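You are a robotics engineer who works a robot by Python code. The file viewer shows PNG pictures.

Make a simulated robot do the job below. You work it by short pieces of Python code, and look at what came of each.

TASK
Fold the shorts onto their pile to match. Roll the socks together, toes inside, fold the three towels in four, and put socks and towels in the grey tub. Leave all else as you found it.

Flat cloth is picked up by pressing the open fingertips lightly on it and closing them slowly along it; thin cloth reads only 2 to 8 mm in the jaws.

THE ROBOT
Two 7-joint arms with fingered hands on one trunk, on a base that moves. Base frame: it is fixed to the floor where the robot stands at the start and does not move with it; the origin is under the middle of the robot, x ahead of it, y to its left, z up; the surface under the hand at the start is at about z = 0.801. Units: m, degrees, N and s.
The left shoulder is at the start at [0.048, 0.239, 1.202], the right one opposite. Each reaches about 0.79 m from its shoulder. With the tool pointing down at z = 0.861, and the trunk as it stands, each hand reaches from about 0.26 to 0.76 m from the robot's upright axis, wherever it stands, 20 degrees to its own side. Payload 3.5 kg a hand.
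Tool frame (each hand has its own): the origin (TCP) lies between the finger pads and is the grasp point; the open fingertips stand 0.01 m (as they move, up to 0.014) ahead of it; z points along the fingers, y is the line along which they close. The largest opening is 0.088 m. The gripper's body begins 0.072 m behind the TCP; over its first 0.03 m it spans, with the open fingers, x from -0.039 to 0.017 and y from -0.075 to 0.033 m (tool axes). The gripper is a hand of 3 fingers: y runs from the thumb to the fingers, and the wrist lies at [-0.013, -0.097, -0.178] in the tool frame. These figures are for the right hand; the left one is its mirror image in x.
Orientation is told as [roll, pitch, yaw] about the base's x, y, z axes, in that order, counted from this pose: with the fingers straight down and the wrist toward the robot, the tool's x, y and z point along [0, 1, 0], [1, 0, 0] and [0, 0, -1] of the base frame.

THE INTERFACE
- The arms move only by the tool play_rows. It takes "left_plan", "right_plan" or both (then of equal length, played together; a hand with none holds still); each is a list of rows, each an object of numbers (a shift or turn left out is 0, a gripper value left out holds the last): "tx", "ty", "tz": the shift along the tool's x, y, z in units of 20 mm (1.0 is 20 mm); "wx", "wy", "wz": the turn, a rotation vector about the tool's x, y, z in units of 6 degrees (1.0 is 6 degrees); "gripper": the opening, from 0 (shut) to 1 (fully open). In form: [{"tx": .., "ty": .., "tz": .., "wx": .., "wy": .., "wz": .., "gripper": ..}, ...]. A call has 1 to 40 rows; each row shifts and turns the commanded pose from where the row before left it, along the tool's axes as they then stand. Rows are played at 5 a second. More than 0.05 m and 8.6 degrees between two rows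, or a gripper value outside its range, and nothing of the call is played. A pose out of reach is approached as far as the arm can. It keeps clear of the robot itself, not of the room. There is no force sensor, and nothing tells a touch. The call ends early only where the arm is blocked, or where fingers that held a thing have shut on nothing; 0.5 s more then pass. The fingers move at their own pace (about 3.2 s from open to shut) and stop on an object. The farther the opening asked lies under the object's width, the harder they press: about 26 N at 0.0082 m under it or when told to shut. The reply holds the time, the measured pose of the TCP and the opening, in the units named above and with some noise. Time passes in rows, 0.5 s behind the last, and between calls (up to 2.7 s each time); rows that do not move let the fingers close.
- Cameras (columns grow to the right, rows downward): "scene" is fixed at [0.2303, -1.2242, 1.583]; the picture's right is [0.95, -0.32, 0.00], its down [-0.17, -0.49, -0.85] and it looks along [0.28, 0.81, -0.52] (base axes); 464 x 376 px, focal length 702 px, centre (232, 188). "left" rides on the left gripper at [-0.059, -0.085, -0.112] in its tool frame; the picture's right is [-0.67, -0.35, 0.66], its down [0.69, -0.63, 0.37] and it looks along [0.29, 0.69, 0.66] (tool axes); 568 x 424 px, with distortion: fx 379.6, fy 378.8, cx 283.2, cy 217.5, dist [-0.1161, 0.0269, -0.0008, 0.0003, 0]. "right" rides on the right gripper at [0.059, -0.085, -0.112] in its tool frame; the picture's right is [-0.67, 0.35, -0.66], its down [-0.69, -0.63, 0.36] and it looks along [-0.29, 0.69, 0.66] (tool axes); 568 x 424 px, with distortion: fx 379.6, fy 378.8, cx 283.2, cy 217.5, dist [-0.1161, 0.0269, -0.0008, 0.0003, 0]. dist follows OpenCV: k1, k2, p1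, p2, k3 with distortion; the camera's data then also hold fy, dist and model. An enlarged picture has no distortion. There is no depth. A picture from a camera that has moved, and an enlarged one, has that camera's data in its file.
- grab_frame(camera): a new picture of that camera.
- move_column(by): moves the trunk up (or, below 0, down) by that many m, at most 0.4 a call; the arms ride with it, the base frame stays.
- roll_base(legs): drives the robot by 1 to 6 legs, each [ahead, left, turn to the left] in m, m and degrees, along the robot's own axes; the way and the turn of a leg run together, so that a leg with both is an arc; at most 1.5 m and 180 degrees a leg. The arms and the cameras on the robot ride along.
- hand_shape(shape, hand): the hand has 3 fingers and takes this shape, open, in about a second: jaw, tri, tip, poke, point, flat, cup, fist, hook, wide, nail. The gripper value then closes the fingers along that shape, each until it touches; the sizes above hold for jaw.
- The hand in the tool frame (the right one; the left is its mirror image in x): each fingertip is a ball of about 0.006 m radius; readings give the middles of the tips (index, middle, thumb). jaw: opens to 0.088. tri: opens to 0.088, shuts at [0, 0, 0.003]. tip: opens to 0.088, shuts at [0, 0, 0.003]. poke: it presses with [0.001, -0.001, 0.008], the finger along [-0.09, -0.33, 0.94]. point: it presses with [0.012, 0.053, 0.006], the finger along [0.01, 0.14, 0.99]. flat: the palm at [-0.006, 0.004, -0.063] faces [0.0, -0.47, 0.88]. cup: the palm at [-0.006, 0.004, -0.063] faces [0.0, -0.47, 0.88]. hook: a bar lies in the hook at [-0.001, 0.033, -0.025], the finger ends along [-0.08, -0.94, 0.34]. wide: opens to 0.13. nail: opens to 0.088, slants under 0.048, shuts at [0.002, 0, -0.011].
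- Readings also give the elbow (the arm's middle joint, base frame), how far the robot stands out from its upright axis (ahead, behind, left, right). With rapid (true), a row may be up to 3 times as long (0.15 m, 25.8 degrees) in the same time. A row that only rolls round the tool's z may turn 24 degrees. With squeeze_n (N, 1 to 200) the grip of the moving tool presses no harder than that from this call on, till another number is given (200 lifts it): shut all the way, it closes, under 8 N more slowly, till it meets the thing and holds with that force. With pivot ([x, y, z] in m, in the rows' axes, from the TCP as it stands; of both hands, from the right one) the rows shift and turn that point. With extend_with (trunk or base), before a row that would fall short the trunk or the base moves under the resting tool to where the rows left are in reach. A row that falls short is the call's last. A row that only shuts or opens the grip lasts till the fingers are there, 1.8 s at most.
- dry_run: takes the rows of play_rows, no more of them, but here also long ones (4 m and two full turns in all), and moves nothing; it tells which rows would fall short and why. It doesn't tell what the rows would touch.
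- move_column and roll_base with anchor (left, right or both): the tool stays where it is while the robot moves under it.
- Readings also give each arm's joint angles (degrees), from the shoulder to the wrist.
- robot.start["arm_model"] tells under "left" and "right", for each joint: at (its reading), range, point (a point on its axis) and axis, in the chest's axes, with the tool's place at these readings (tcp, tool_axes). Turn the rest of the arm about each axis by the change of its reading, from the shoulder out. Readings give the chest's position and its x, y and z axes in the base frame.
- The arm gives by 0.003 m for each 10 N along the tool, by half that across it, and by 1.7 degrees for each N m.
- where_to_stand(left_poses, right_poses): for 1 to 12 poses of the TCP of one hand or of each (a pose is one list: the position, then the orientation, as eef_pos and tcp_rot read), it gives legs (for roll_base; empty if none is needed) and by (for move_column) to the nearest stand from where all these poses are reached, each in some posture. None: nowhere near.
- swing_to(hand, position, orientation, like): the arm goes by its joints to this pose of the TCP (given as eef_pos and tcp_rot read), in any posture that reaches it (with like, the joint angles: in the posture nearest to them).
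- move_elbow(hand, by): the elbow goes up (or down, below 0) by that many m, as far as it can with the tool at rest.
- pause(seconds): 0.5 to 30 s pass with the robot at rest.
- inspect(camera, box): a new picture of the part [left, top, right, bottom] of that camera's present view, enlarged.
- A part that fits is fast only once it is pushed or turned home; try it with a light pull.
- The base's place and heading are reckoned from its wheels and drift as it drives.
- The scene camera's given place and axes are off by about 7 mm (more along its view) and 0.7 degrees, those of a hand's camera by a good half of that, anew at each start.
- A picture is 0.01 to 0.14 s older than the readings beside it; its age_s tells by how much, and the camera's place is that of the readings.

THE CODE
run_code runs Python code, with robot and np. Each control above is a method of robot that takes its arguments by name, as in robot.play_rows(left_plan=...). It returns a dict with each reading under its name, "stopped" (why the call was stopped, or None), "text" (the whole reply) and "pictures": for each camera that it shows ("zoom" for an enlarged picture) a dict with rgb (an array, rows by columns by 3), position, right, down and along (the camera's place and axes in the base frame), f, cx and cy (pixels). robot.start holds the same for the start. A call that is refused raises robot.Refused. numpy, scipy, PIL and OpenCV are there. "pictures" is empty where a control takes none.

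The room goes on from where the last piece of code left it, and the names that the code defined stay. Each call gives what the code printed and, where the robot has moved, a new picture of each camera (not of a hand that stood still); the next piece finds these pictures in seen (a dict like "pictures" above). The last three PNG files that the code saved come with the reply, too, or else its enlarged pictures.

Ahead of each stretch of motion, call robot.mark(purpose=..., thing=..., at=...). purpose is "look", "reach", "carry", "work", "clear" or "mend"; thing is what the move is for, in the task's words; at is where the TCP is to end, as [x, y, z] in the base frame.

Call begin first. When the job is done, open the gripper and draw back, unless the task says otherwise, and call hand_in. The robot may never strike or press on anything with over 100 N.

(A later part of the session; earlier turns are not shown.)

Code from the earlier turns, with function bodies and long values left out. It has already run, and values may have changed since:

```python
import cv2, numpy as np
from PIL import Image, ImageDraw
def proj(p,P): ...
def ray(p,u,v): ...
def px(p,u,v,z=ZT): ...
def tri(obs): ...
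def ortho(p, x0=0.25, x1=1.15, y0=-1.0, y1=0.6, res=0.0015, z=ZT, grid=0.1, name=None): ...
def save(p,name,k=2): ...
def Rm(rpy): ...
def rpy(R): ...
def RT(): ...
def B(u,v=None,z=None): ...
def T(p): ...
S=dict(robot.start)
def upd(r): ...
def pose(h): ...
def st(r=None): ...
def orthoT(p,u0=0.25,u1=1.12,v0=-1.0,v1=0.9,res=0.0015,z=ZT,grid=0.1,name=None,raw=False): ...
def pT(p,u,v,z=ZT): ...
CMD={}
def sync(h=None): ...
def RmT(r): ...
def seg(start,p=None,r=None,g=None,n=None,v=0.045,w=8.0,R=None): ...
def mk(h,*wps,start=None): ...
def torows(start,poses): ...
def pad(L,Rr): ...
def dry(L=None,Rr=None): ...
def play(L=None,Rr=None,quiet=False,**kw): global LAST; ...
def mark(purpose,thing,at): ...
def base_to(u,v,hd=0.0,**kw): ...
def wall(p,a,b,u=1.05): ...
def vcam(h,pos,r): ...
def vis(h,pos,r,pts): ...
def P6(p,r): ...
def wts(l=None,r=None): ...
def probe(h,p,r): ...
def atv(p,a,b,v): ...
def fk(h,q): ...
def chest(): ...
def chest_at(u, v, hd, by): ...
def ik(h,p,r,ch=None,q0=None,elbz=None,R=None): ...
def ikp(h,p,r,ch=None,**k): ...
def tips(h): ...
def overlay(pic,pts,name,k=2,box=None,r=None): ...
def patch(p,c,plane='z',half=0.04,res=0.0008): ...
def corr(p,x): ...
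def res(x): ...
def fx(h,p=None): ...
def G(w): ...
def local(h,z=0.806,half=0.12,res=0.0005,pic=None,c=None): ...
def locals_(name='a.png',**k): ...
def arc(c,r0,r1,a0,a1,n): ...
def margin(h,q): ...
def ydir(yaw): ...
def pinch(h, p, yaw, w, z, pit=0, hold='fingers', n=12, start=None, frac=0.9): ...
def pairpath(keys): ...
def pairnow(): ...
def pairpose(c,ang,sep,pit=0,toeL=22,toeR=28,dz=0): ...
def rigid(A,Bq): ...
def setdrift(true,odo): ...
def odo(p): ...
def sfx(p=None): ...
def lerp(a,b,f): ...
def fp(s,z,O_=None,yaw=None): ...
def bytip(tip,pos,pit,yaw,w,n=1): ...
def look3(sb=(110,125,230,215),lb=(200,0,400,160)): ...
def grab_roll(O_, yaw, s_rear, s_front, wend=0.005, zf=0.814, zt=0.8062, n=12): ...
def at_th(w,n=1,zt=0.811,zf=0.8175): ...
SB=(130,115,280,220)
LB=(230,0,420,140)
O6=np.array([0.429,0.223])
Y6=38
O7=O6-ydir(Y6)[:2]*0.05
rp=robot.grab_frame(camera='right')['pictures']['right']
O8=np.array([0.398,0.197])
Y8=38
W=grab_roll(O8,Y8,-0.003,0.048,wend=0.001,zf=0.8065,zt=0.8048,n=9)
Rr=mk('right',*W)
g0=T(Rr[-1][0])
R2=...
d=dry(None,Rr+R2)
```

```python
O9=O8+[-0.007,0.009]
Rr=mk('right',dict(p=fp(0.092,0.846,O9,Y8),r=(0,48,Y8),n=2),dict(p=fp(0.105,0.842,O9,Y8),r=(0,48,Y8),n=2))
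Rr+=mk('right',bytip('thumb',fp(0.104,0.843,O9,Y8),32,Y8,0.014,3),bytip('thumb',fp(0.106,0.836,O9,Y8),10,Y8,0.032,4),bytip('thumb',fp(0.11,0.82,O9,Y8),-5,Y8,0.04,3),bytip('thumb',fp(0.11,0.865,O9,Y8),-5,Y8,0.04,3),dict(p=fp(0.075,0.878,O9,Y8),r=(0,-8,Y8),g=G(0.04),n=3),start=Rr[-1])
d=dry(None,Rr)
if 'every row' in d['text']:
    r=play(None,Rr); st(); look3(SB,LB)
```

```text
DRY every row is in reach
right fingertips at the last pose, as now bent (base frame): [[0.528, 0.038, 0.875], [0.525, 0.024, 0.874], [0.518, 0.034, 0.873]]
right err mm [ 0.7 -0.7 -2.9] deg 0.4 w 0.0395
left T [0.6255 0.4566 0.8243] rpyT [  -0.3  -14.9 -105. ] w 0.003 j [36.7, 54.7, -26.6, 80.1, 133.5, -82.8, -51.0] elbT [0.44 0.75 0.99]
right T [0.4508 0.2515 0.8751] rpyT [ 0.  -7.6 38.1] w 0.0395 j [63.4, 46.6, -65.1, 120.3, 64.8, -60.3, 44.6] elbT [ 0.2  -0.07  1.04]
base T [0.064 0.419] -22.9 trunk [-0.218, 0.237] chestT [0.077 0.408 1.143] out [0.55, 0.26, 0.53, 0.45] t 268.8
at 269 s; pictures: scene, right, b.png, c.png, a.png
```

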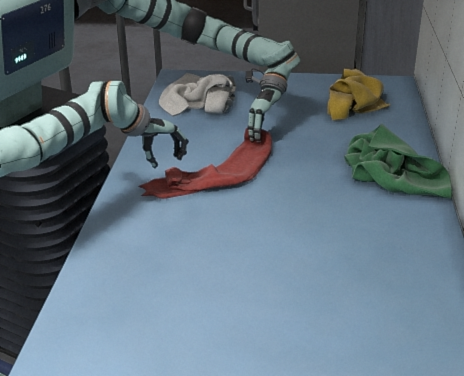

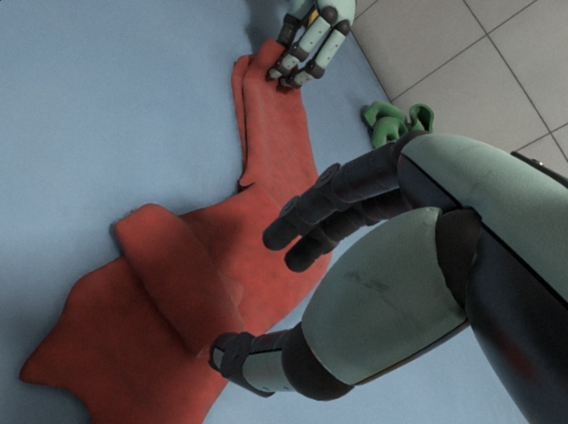

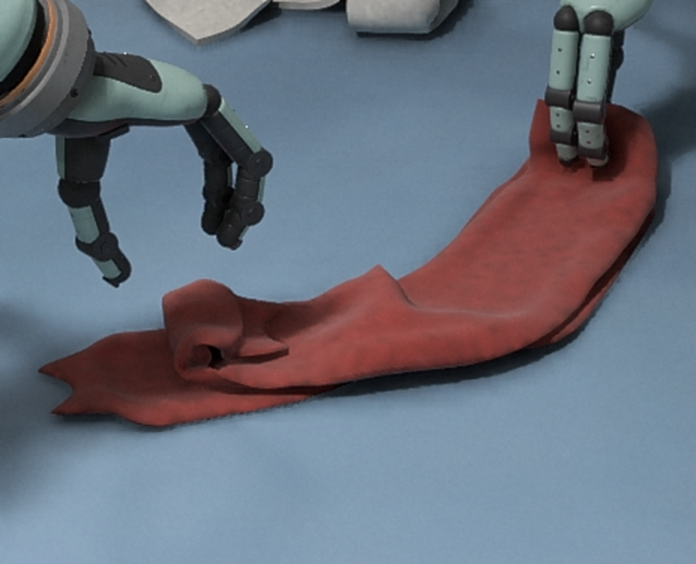

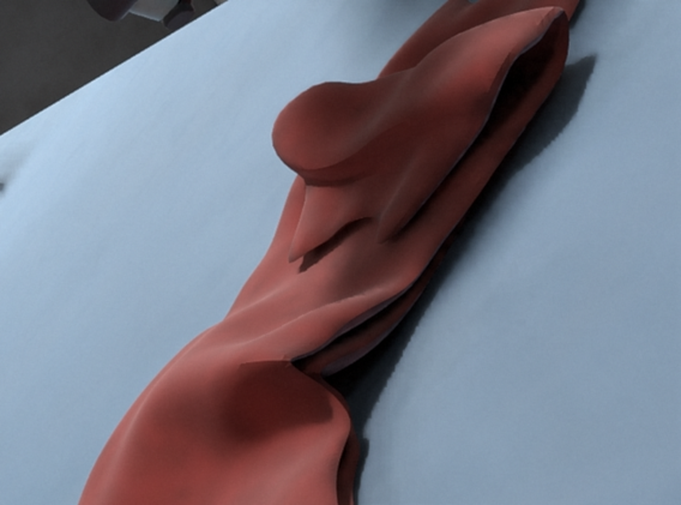

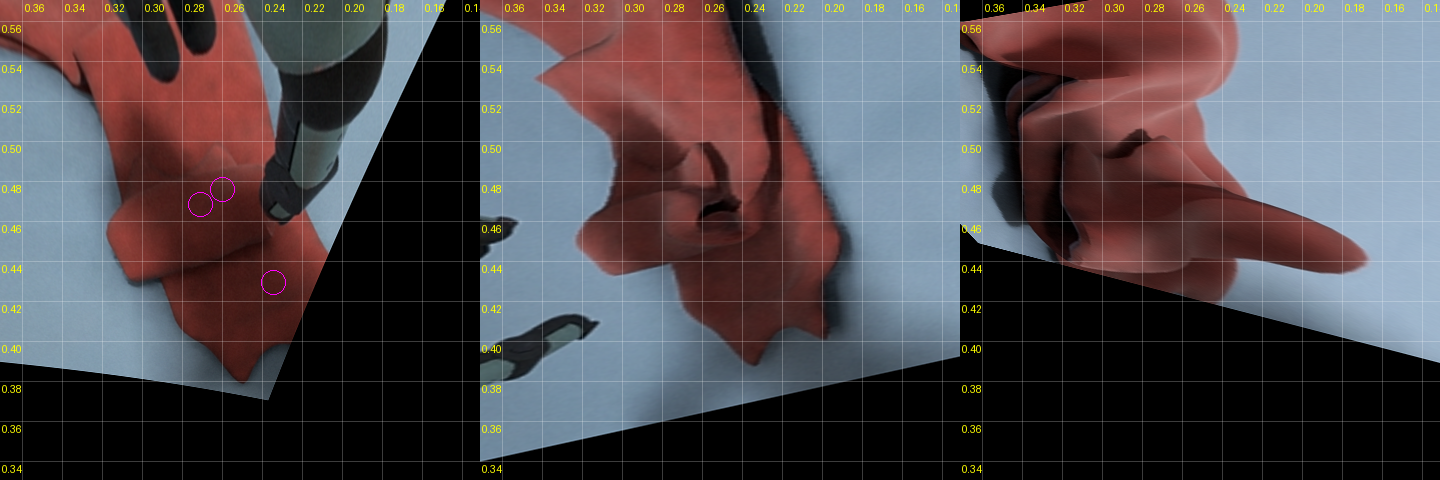

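```python
Rr=mk('right',dict(p=(0.36,0.06,0.92),r=(0,-5,38),g=G(0.055),n=5))
L=mk('left',dict(p=(0.60,0.41,0.90),r=(0,-15,-110),n=3),dict(p=(0.51,0.27,1.08),r=(0,-22,-122),n=6),dict(p=(0.44,0.15,1.22),r=(0,-25,-128),n=6),dict(n=4))
d=dry(L,Rr)
if 'every row' in d['text']:
    mark('mend','socks',(0.44,0.15,1.22))
    r=play(L,Rr); st()
    z=robot.inspect(camera='scene',box=[60,0,280,230])['pictures']['zoom']; save(z,'b.png',1.7)
```

```text
DRY every row is in reach
left fingertips at the last pose, as now bent (base frame): [[0.453, -0.054, 1.22], [0.46, -0.067, 1.22], [0.466, -0.053, 1.217]]
right fingertips at the last pose, as now bent (base frame): [[0.375, -0.091, 0.917], [0.379, -0.105, 0.917], [0.325, -0.107, 0.914]]
left err mm [ 2.6 -0.4 -1.3] deg 0.4 w 0.003
right err mm [ 0.7 -1.1 -2.1] deg 0.2 w 0.0536
left T [0.4426 0.1496 1.2187] rpyT [  -0.4  -25.  -127.9] w 0.003 j [97.4, 29.8, -38.4, 75.5, 145.5, -87.2, -9.0] elbT [0.51 0.51 1.18]
right T [0.3607 0.0589 0.9179] rpyT [ 0.  -4.8 38. ] w 0.0536 j [54.9, 88.7, -57.2, 127.5, 103.8, -41.3, -1.9] elbT [ 0.03 -0.13  1.15]
base T [0.064 0.419] -22.9 trunk [-0.218, 0.237] chestT [0.077 0.407 1.142] out [0.56, 0.26, 0.34, 0.59] t 272.9
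at 274 s; pictures: scene, right, left, b.png
```

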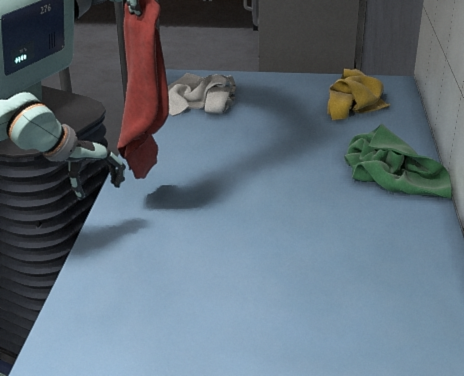

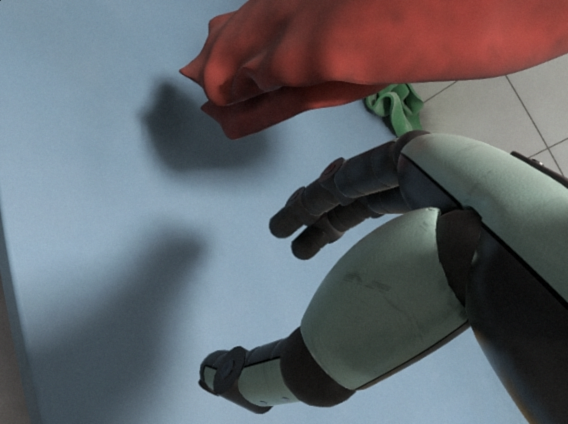

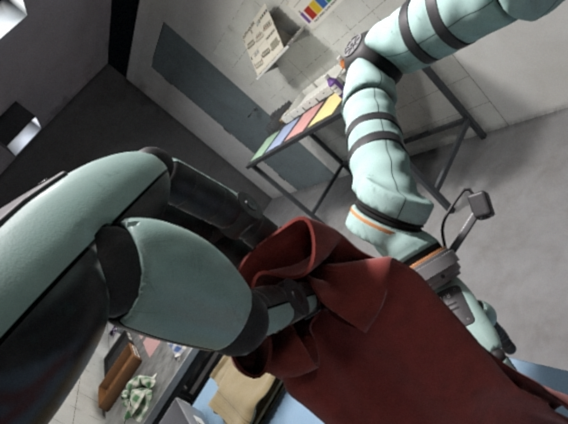

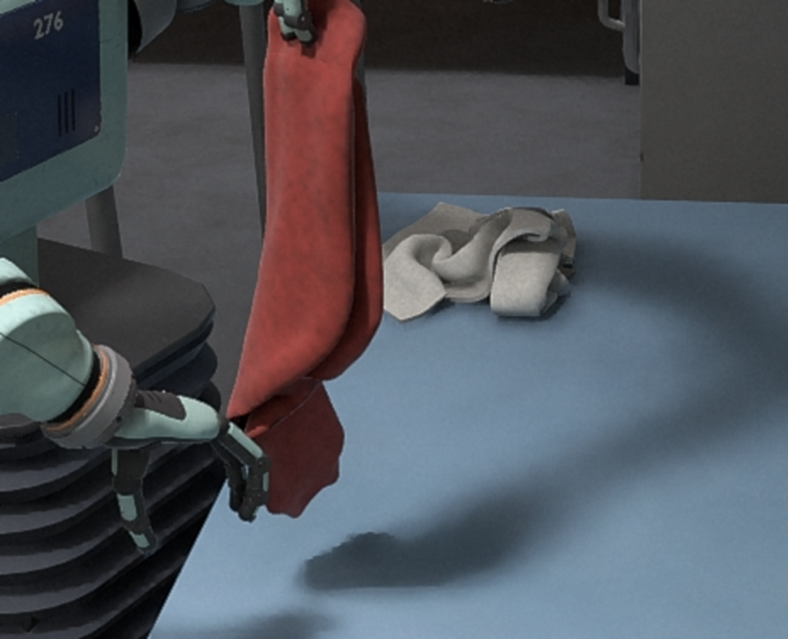

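```python
z=robot.inspect(camera='right',box=[160,0,380,150])['pictures']['zoom']
im=np.clip((z['rgb']/255.)**0.7*255,0,255).astype(np.uint8); Image.fromarray(im).resize((im.shape[1]*3//2,im.shape[0]*3//2),Image.LANCZOS).save('a.png')
z=robot.inspect(camera='scene',box=[100,110,190,190])['pictures']['zoom']
im=np.clip((z['rgb']/255.)**0.7*255,0,255).astype(np.uint8); Image.fromarray(im).resize((im.shape[1]*3//2,im.shape[0]*3//2),Image.LANCZOS).save('b.png')
```

```text
at 276 s; pictures: a.png, b.png
```

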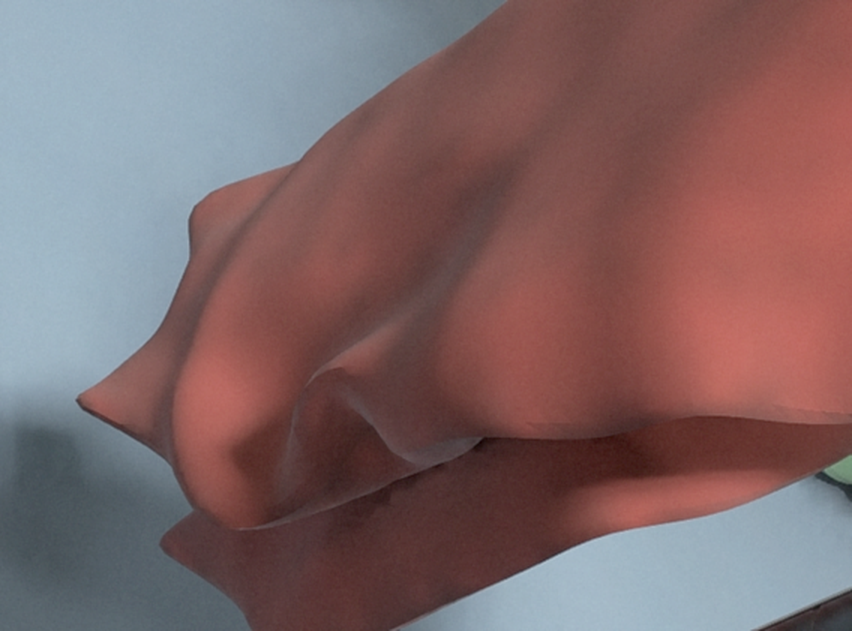

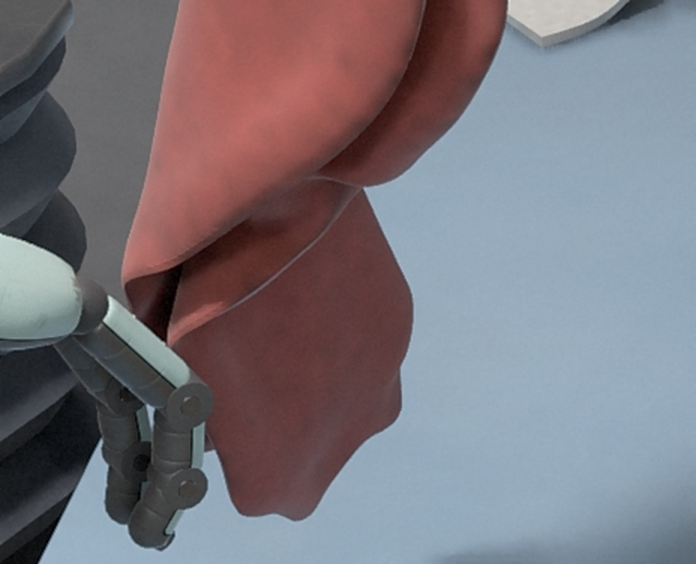

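```python
L=mk('left',dict(p=(0.475,0.14,1.185),r=(0,-25,-135),n=3),dict(p=(0.545,0.20,1.08),r=(0,-25,-135),n=5),dict(p=(0.62,0.30,0.96),r=(0,-22,-122),n=6),dict(p=(0.655,0.41,0.865),r=(0,-20,-108),n=6),dict(p=(0.665,0.475,0.828),r=(0,-15,-103),n=4))
d=dry(L)
if 'every row' in d['text']:
    r=play(L); st()
    z=robot.inspect(camera='scene',box=[120,100,300,235])['pictures']['zoom']; save(z,'b.png',1.6)
    orthoT(sfx(z),0.33,0.72,0.05,0.55,res=0.0006,z=0.81,grid=0.05,name='a.png')
```

```text
DRY every row is in reach
left fingertips at the last pose, as now bent (base frame): [[0.794, 0.14, 0.826], [0.807, 0.131, 0.826], [0.806, 0.146, 0.825]]
left err mm [ 0.1  1.4 -2.1] deg 0.2 w 0.0029
left T [0.6651 0.4764 0.8259] rpyT [  -0.2  -15.  -102.9] w 0.0029 j [38.8, 48.2, -15.9, 68.4, 131.1, -95.7, -49.4] elbT [0.45 0.73 0.98]
right T [0.3609 0.0592 0.9179] rpyT [ 0.  -4.8 38. ] w 0.0536 j [54.9, 88.6, -57.2, 127.4, 103.8, -41.3, -1.9] elbT [ 0.03 -0.14  1.15]
base T [0.064 0.419] -22.9 trunk [-0.218, 0.237] chestT [0.077 0.408 1.143] out [0.57, 0.26, 0.51, 0.59] t 281.6
at 282 s; pictures: scene, left, b.png, a.png
```

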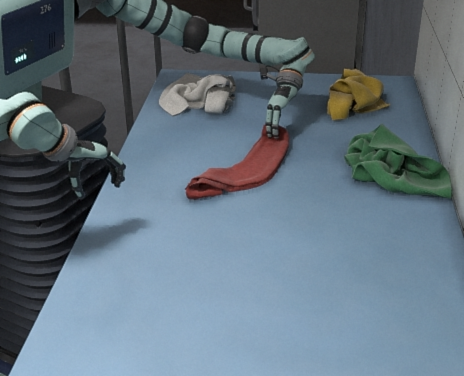

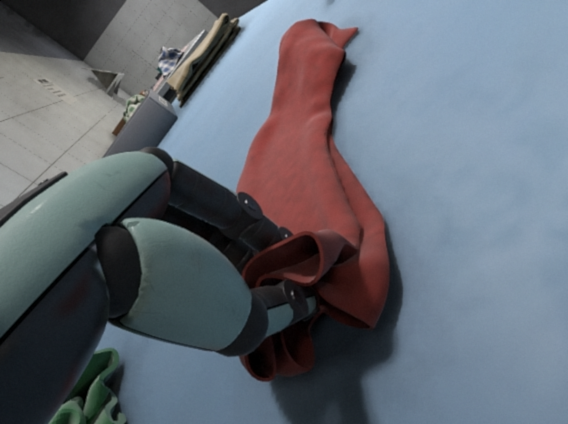

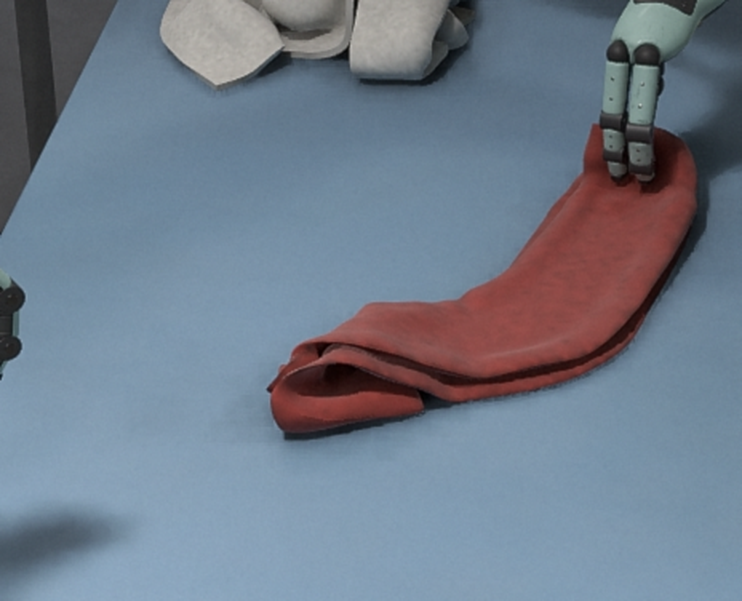

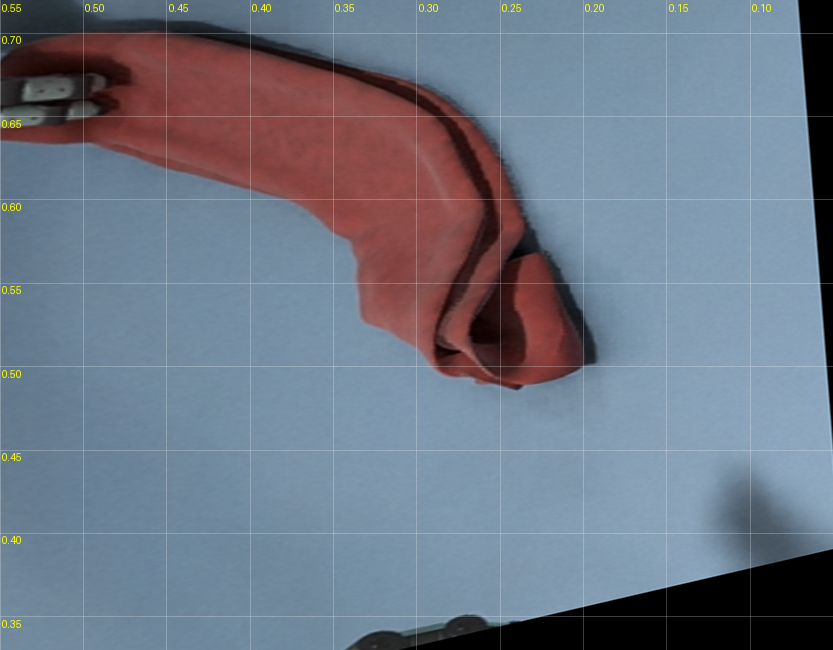

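```python
Rr=mk('right',dict(p=(0.47,0.215,0.87),r=(0,-15,15),g=G(0.055),n=6))
d=dry(None,Rr)
if 'every row' in d['text']:
    mark('mend','socks',T(Rr[-1][0]))
    r=play(None,Rr); st()
    z=robot.inspect(camera='scene',box=[175,160,245,210])['pictures']['zoom']; save(z,'b.png',1.4)
    z=robot.inspect(camera='left',box=[260,0,380,100])['pictures']['zoom']; save(z,'c.png',1.4)
    z=robot.inspect(camera='right',box=[90,100,330,330])['pictures']['zoom']; save(z,'a.png',1.4)
```

```text
DRY every row is in reach
right fingertips at the last pose, as now bent (base frame): [[0.551, -0.011, 0.873], [0.548, -0.025, 0.873], [0.486, -0.004, 0.857]]
right err mm [ 0.9 -0.9 -2.6] deg 0.4 w 0.0538
left T [0.665  0.4765 0.8262] rpyT [  -0.2  -15.  -102.9] w 0.0029 j [38.8, 48.2, -15.9, 68.5, 131.1, -95.6, -49.4] elbT [0.45 0.73 0.98]
right T [0.4709 0.2141 0.8674] rpyT [ -0.3 -14.8  15.1] w 0.0538 j [51.7, 44.4, -58.5, 123.4, 42.3, -71.7, 69.6] elbT [ 0.16 -0.06  0.99]
base T [0.064 0.419] -22.9 trunk [-0.218, 0.237] chestT [0.077 0.408 1.143] out [0.57, 0.26, 0.51, 0.46] t 283.5
at 284 s; pictures: scene, right, b.png, c.png, a.png
```

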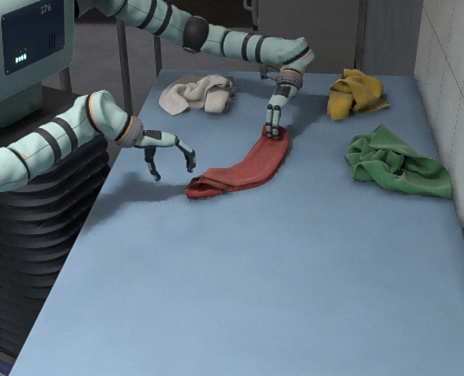

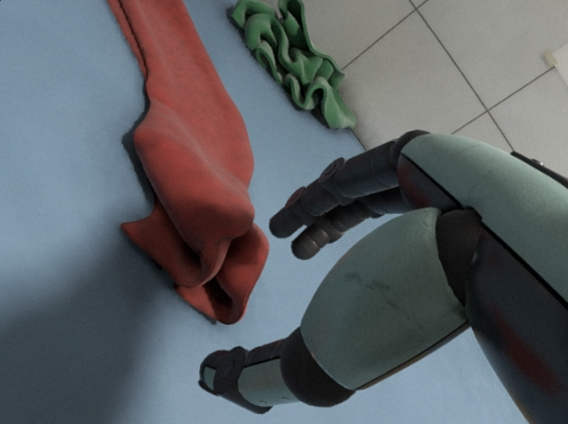

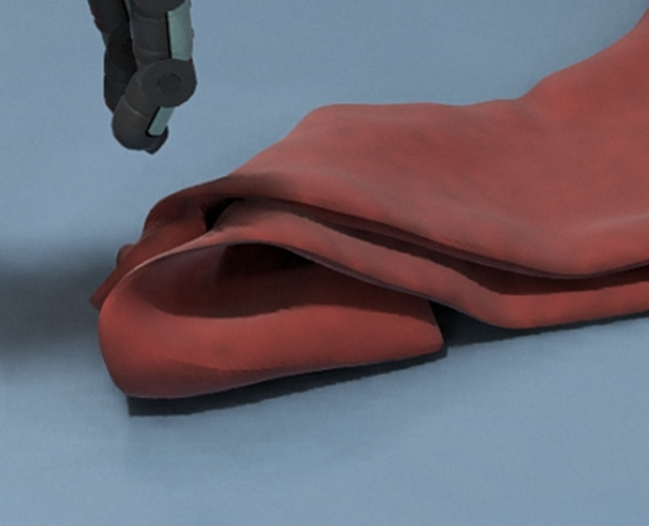

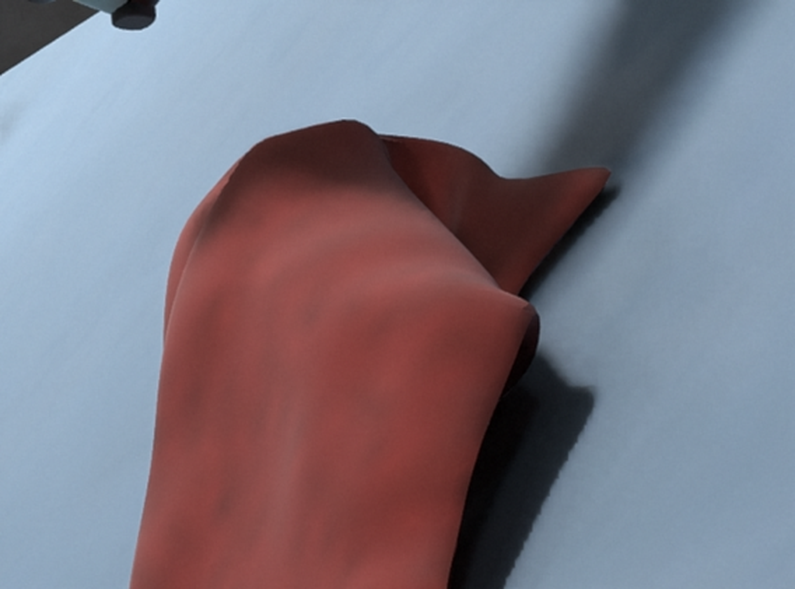

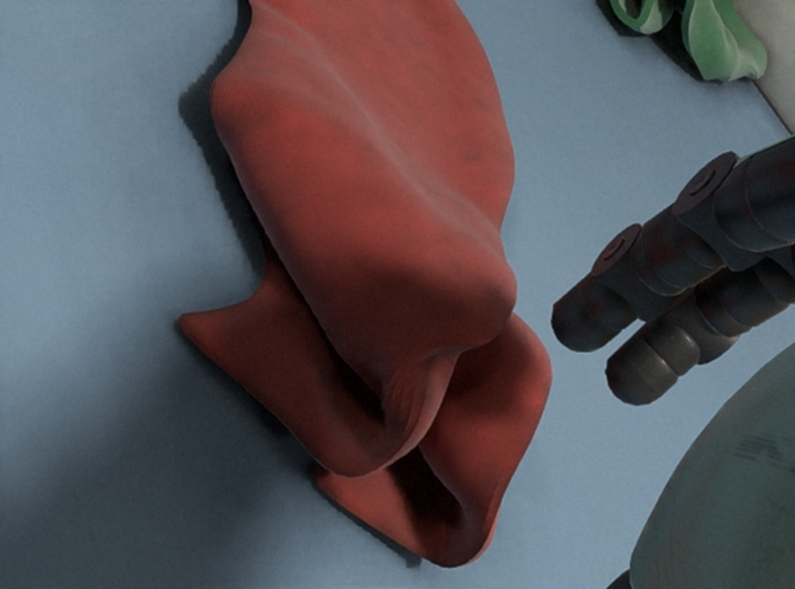

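```python
Rr=mk('right',dict(p=(0.36,0.02,0.92),r=(0,-5,38),g=G(0.055),n=6))
L=mk('left',dict(p=(0.63,0.42,0.92),r=(0,-15,-110),n=3),dict(p=(0.54,0.28,1.12),r=(0,-22,-120),n=6),dict(p=(0.48,0.2,1.225),r=(0,-25,-125),n=4),dict(p=(0.40,0.13,1.225),r=(0,-25,-128),n=5),dict(n=4))
d=dry(L,Rr)
if 'every row' in d['text']:
    mark('mend','socks',(0.40,0.13,1.225))
    r=play(L,Rr); st()
    z=robot.inspect(camera='scene',box=[40,0,260,230])['pictures']['zoom']; save(z,'b.png',1.7)
```

```text
DRY every row is in reach
left fingertips at the last pose, as now bent (base frame): [[0.408, -0.055, 1.225], [0.415, -0.068, 1.224], [0.42, -0.054, 1.222]]
right fingertips at the last pose, as now bent (base frame): [[0.365, -0.126, 0.918], [0.368, -0.139, 0.918], [0.301, -0.145, 0.914]]
left err mm [ 2.  -0.7 -1.4] deg 0.5 w 0.0029
right err mm [ 0.7 -1.5 -1.6] deg 0.4 w 0.0538
left T [0.402  0.1293 1.2236] rpyT [  -0.6  -25.  -127.7] w 0.0029 j [97.1, 24.1, -34.8, 79.0, 137.4, -86.1, -1.7] elbT [0.5  0.48 1.17]
right T [0.3607 0.0185 0.9184] rpyT [-0.2 -5.  37.7] w 0.0538 j [54.5, 92.1, -58.3, 121.8, 116.3, -40.1, -17.2] elbT [ 0.01 -0.13  1.17]
base T [0.064 0.419] -22.9 trunk [-0.218, 0.237] chestT [0.077 0.407 1.143] out [0.53, 0.26, 0.31, 0.6] t 288.4
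at 289 s; pictures: scene, right, left, b.png
```

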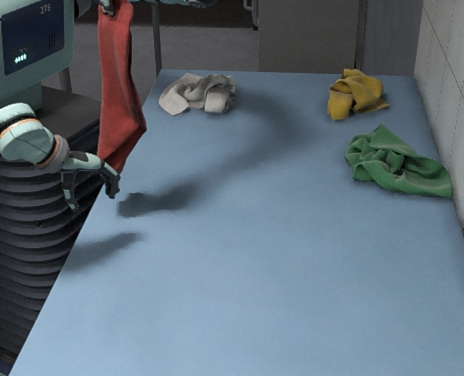

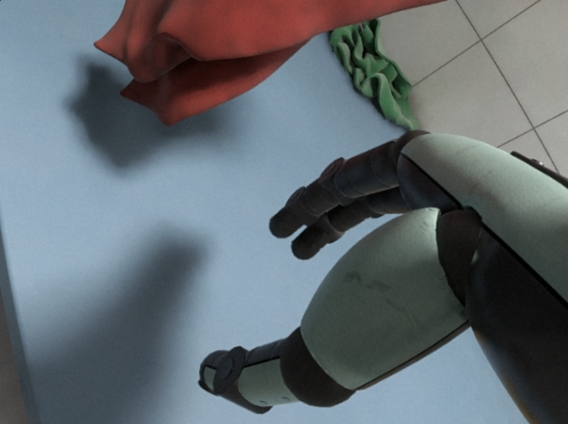

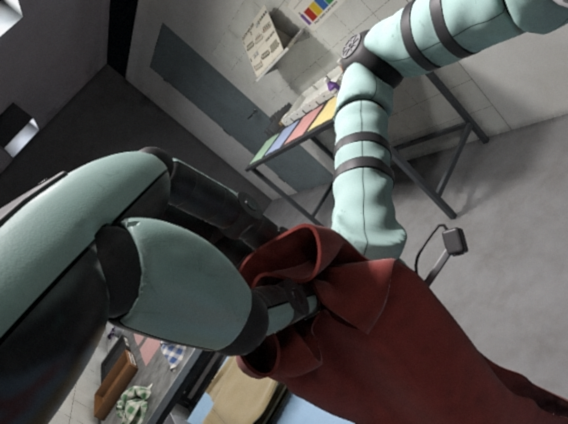

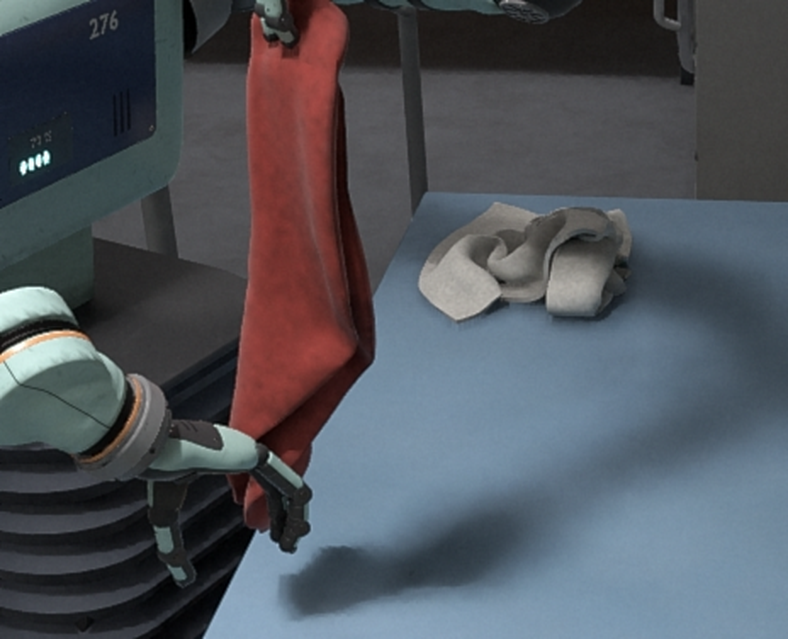

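```python
L=mk('left',dict(p=(0.43,0.15,1.185),r=(0,-25,-132),n=2),dict(p=(0.50,0.205,1.16),r=(0,-25,-135),n=3),dict(p=(0.585,0.275,1.11),r=(0,-25,-132),n=4))
d=dry(L)
if 'every row' in d['text']:
    r=play(L); st()
    z=robot.inspect(camera='scene',box=[120,60,300,235])['pictures']['zoom']; save(z,'b.png',1.6)
```

```text
DRY every row is in reach
left fingertips at the last pose, as now bent (base frame): [[0.637, -0.002, 1.109], [0.643, -0.016, 1.109], [0.65, -0.002, 1.106]]
left err mm [ 1.9  0.6 -1.7] deg 0.2 w 0.0029
left T [0.5869 0.2756 1.1083] rpyT [  -0.2  -25.  -131.8] w 0.0029 j [80.2, 38.2, -29.4, 63.1, 160.0, -115.7, -23.0] elbT [0.52 0.58 1.11]
right T [0.3606 0.0186 0.9185] rpyT [-0.2 -5.  37.7] w 0.0538 j [54.5, 92.1, -58.3, 121.9, 116.3, -40.1, -17.2] elbT [ 0.01 -0.13  1.17]
base T [0.064 0.419] -22.9 trunk [-0.218, 0.237] chestT [0.077 0.407 1.143] out [0.66, 0.26, 0.41, 0.6] t 295.4
at 296 s; pictures: scene, left, b.png
```

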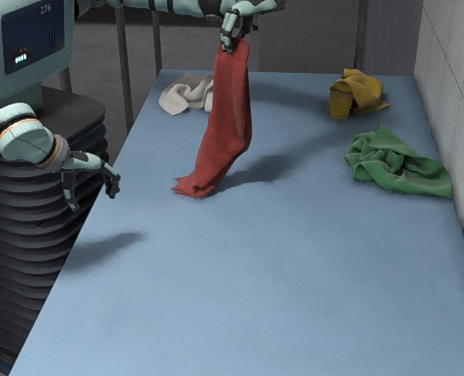

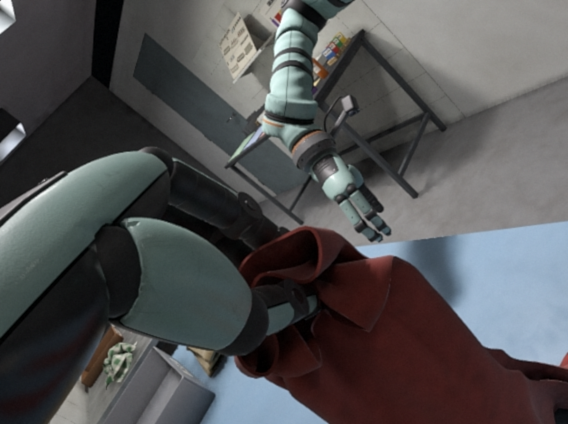

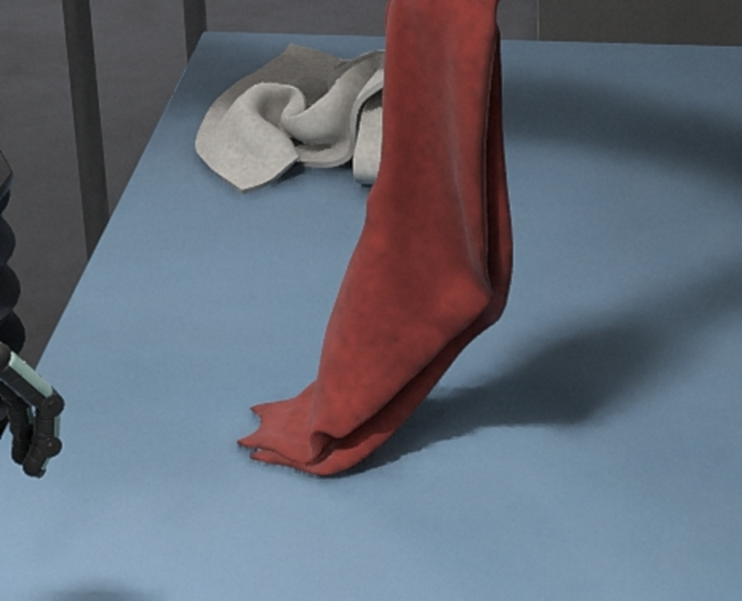

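```python
L=mk('left',dict(p=(0.655,0.365,1.01),r=(0,-22,-122),n=5),dict(p=(0.685,0.46,0.895),r=(0,-20,-112),n=6),dict(p=(0.69,0.52,0.828),r=(0,-15,-106),n=5))
d=dry(L)
if 'every row' in d['text']:
    r=play(L); st()
    z=robot.inspect(camera='scene',box=[150,90,320,215])['pictures']['zoom']; save(z,'b.png',1.6)
    orthoT(sfx(z),0.38,0.77,0.12,0.62,res=0.0006,z=0.81,grid=0.05,name='a.png')
```

```text
DRY every row is in reach
left fingertips at the last pose, as now bent (base frame): [[0.836, 0.17, 0.826], [0.848, 0.161, 0.826], [0.848, 0.176, 0.825]]
left err mm [ 0.1  1.5 -0.9] deg 0.4 w 0.0029
left T [0.6901 0.5215 0.8271] rpyT [  -0.4  -14.9 -105.8] w 0.0029 j [44.0, 49.7, -16.5, 54.0, 138.5, -106.5, -55.6] elbT [0.46 0.72 1.  ]
right T [0.3609 0.0191 0.9186] rpyT [-0.2 -5.  37.7] w 0.0538 j [54.5, 92.1, -58.3, 121.8, 116.3, -40.1, -17.2] elbT [ 0.01 -0.13  1.17]
base T [0.064 0.419] -22.9 trunk [-0.218, 0.237] chestT [0.077 0.408 1.143] out [0.59, 0.26, 0.54, 0.6] t 301.1
at 301 s; pictures: scene, left, b.png, a.png
```

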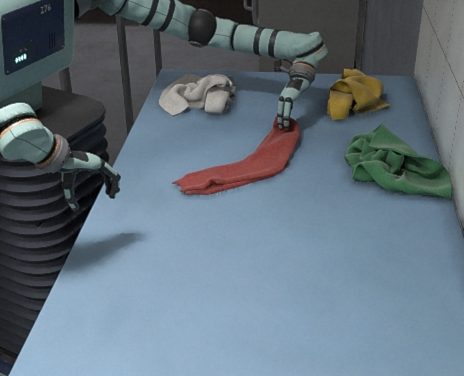

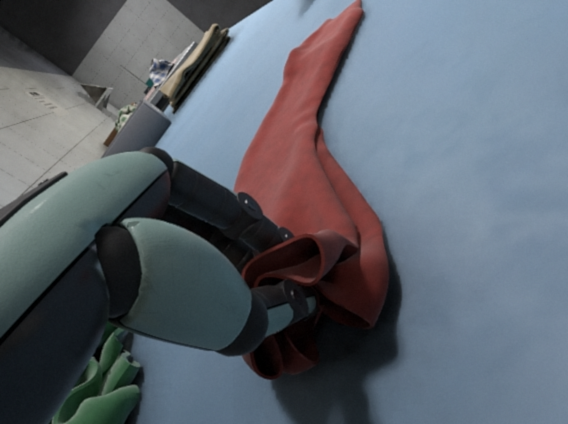

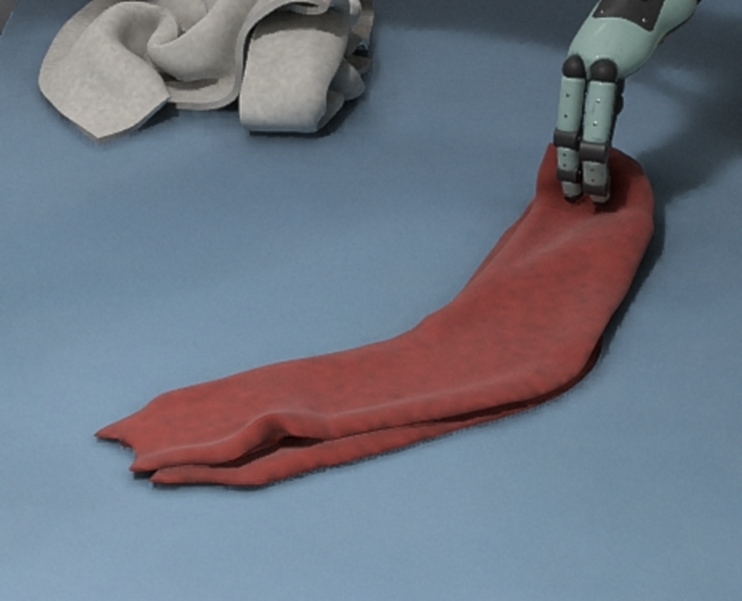

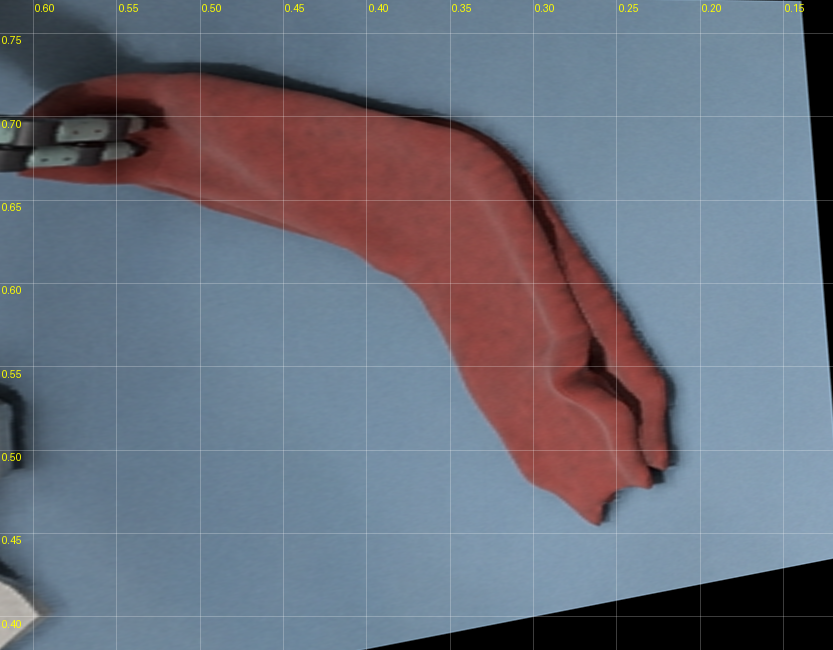

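```python
pl=T(CMD['left'][0]);dL=ydir(-106)
L=mk('left',dict(p=pl-dL*0.018+[0,0,0.001],r=(0,-5,-106),g=G(0.04),n=6),dict(p=pl-dL*0.035+[0,0,0.04],n=2),dict(p=(0.63,0.50,0.97),r=(0,0,-110),n=4))
mark('clear','socks',(0.63,0.50,0.97))
r=play(L)
mark('reach','socks',(0.496,0.257,0.8115))
r=base_to(0.07,0.42,-3); st(r)
L=mk('left',dict(p=(0.56,0.60,0.965),r=(0,5,-92),n=6))
Rr=mk('right',dict(p=(0.496,0.257,0.87),r=(0,-5,30),g=G(0.055),n=6))
d=dry(L,Rr)
SB=(150,110,320,215);LB=(230,0,450,170)
if 'every row' in d['text']:
    r=play(L,Rr); st(); look3(SB,LB)
    rp=robot.grab_frame(camera='right')['pictures']['right']; Image.fromarray(local('right',0.806,pic=rp,res=0.0003,half=0.1)).save('b.png')
```

```text
left err mm [ 0.7  0.8 -1. ] deg 0.4 w 0.0393
left T [0.5714 0.6931 0.9688] rpyT [ -0.4  -0.1 -89.8] w 0.0393 j [48.9, 66.8, -22.4, 89.9, 141.7, -107.2, -24.8] elbT [0.32 0.89 1.07]
right T [0.4845 0.1481 0.9185] rpyT [-0.3 -5.  57.9] w 0.0538 j [54.6, 92.1, -58.3, 121.9, 116.1, -40.1, -17.1] elbT [ 0.21 -0.12  1.17]
base T [0.066 0.412] -2.8 trunk [-0.218, 0.237] chestT [0.084 0.415 1.143] out [0.56, 0.24, 0.56, 0.6] t 305.8
DRY every row is in reach
left fingertips at the last pose, as now bent (base frame): [[0.747, 0.28, 0.96], [0.76, 0.273, 0.96], [0.775, 0.323, 0.964]]
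right fingertips at the last pose, as now bent (base frame): [[0.591, 0.026, 0.87], [0.592, 0.012, 0.87], [0.525, 0.016, 0.865]]
left err mm [-0.2 -0.5 -0.3] deg 0.3 w 0.0393
right err mm [ 0.4 -0.2 -0.1] deg 0.1 w 0.0538
left T [0.5598 0.5995 0.9647] rpyT [  0.1   5.3 -91.9] w 0.0393 j [57.1, 59.8, -31.4, 99.6, 131.0, -103.1, -11.7] elbT [0.36 0.85 1.07]
right T [0.4964 0.2568 0.8699] rpyT [-0.1 -5.  30. ] w 0.0538 j [54.2, 66.7, -60.8, 131.2, 55.5, -66.4, 70.7] elbT [ 0.29 -0.07  1.07]
base T [0.066 0.412] -2.8 trunk [-0.218, 0.237] chestT [0.084 0.414 1.143] out [0.55, 0.24, 0.53, 0.54] t 307.4
at 307 s; pictures: scene, right, left, c.png, a.png, b.png
```

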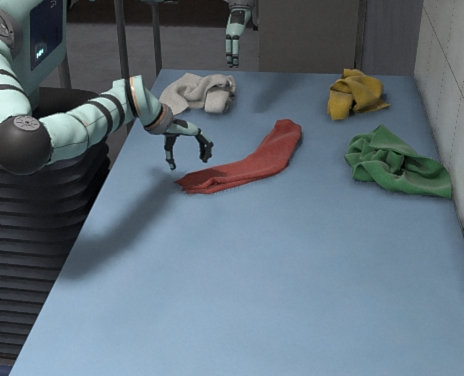

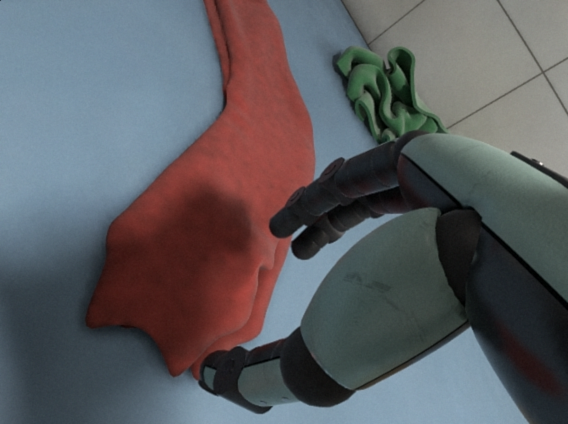

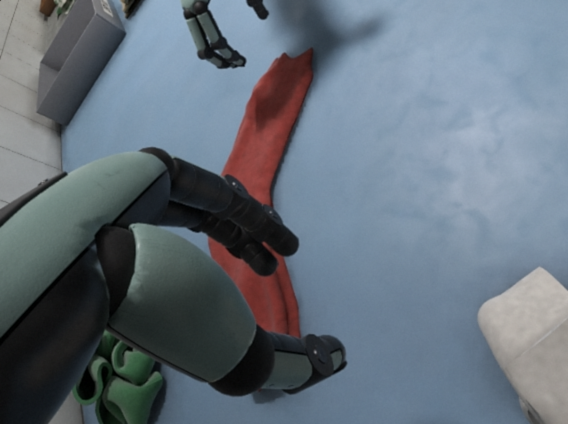

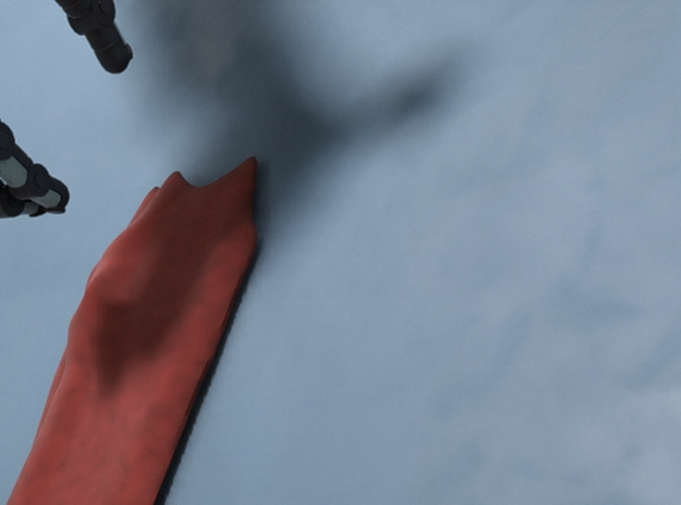

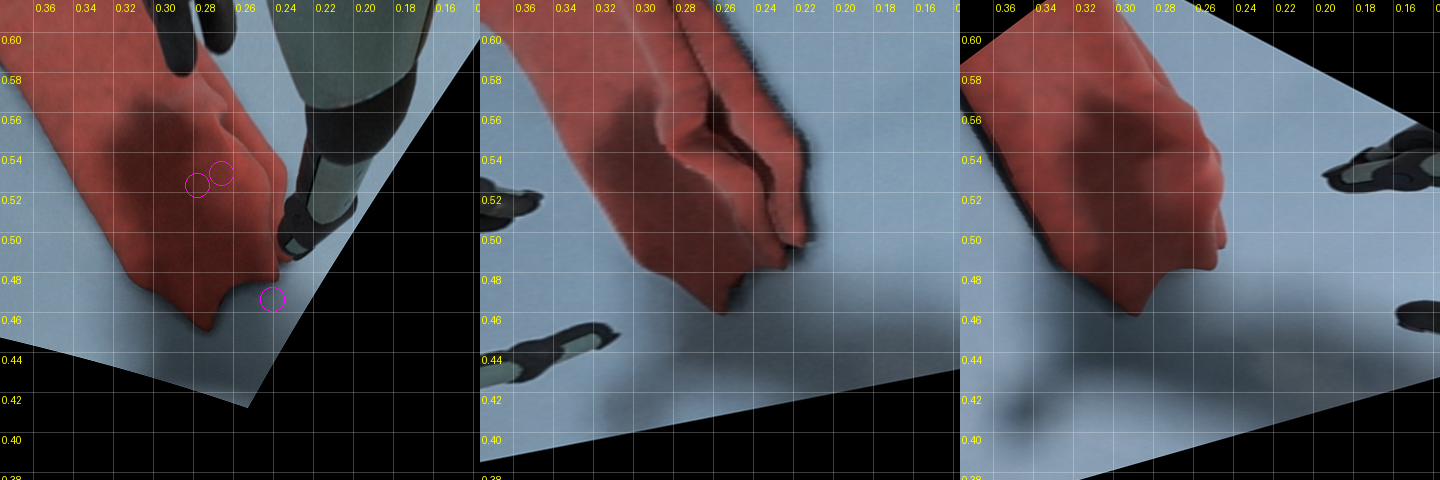

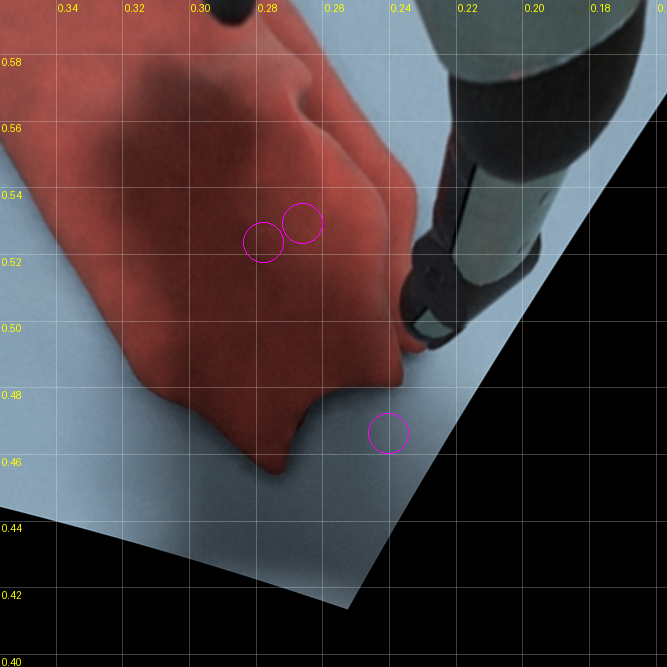

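```python
def grab(O_,yaw,s_rear,s_front,wend=0.003,zf=0.809,zt=0.805,n=11,cap=7,back=0.005):
    w0=s_front-s_rear-0.012
    def at(w,dz=0,n=1):
        pit=-min(cap,np.degrees(np.arcsin(min(0.9,(zf-zt)/(w+0.012)))))
        return bytip('thumb',fp(s_rear+(w0-w)-back*(1-w/w0),zt+dz,O_,yaw),pit,yaw,w,n)
    return [at(w0,0.035,3),at(w0,0,4)]+[at(w0+(wend-w0)*k/n) for k in range(1,n+1)]+[dict(n=2)]
OA=np.array([0.472,0.254]);YA=31
Rr=mk('right',*grab(OA,YA,-0.006,0.064))
R2=mk('right',dict(p=fp(0.056,0.828,OA,YA),r=(0,15,YA),n=4),dict(p=fp(0.075,0.845,OA,YA),r=(0,48,YA),n=5),dict(p=fp(0.105,0.846,OA,YA),r=(0,55,YA),n=3),dict(p=fp(0.125,0.836,OA,YA),r=(0,55,YA),n=3),start=Rr[-1])
d=dry(None,Rr+R2)
if 'every row' in d['text']:
    mark('work','socks',T(R2[-1][0]))
    r=play(None,Rr); st()
    z=robot.inspect(camera='scene',box=list(SB))['pictures']['zoom']; save(z,'a.png',1.5)
    if not r['stopped']:
        r=play(None,R2); st()
        z=robot.inspect(camera='scene',box=list(SB))['pictures']['zoom']; save(z,'b.png',1.5)
        z=robot.inspect(camera='left',box=[190,30,350,170])['pictures']['zoom']; save(z,'c.png',1.2)
```

```text
DRY every row is in reach
right fingertips at the last pose, as now bent (base frame): [[0.675, 0.045, 0.807], [0.677, 0.031, 0.807], [0.638, 0.036, 0.863]]
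right err mm [-0.5 -0.2  3.9] deg 0.5 w 0.0101
left T [0.5594 0.5997 0.9654] rpyT [  0.2   5.2 -91.9] w 0.0393 j [57.1, 59.7, -31.4, 99.5, 131.1, -103.2, -11.8] elbT [0.36 0.85 1.07]
right T [0.5155 0.2802 0.8128] rpyT [ 0.2 -7.4 31.2] w 0.0101 j [48.8, 57.5, -62.9, 121.3, 43.5, -60.0, 66.8] elbT [ 0.29 -0.05  1.02]
base T [0.066 0.412] -2.8 trunk [-0.218, 0.237] chestT [0.083 0.414 1.143] out [0.54, 0.24, 0.53, 0.52] t 311.8
right err mm [-0.6 -0.4 -0.1] deg 0.1 w 0.0027
left T [0.56   0.6001 0.9652] rpyT [  0.1   5.2 -91.9] w 0.0393 j [57.1, 59.8, -31.3, 99.7, 131.1, -103.1, -11.7] elbT [0.36 0.85 1.07]
right T [0.5786 0.318  0.8359] rpyT [ 0.1 54.9 31. ] w 0.0027 j [87.5, 14.8, -80.8, 39.6, 129.1, -115.1, 46.4] elbT [0.43 0.2  1.09]
base T [0.066 0.412] -2.8 trunk [-0.218, 0.237] chestT [0.085 0.415 1.142] out [0.65, 0.24, 0.53, 0.3] t 315.3
at 316 s; pictures: scene, right, a.png, b.png, c.png
```

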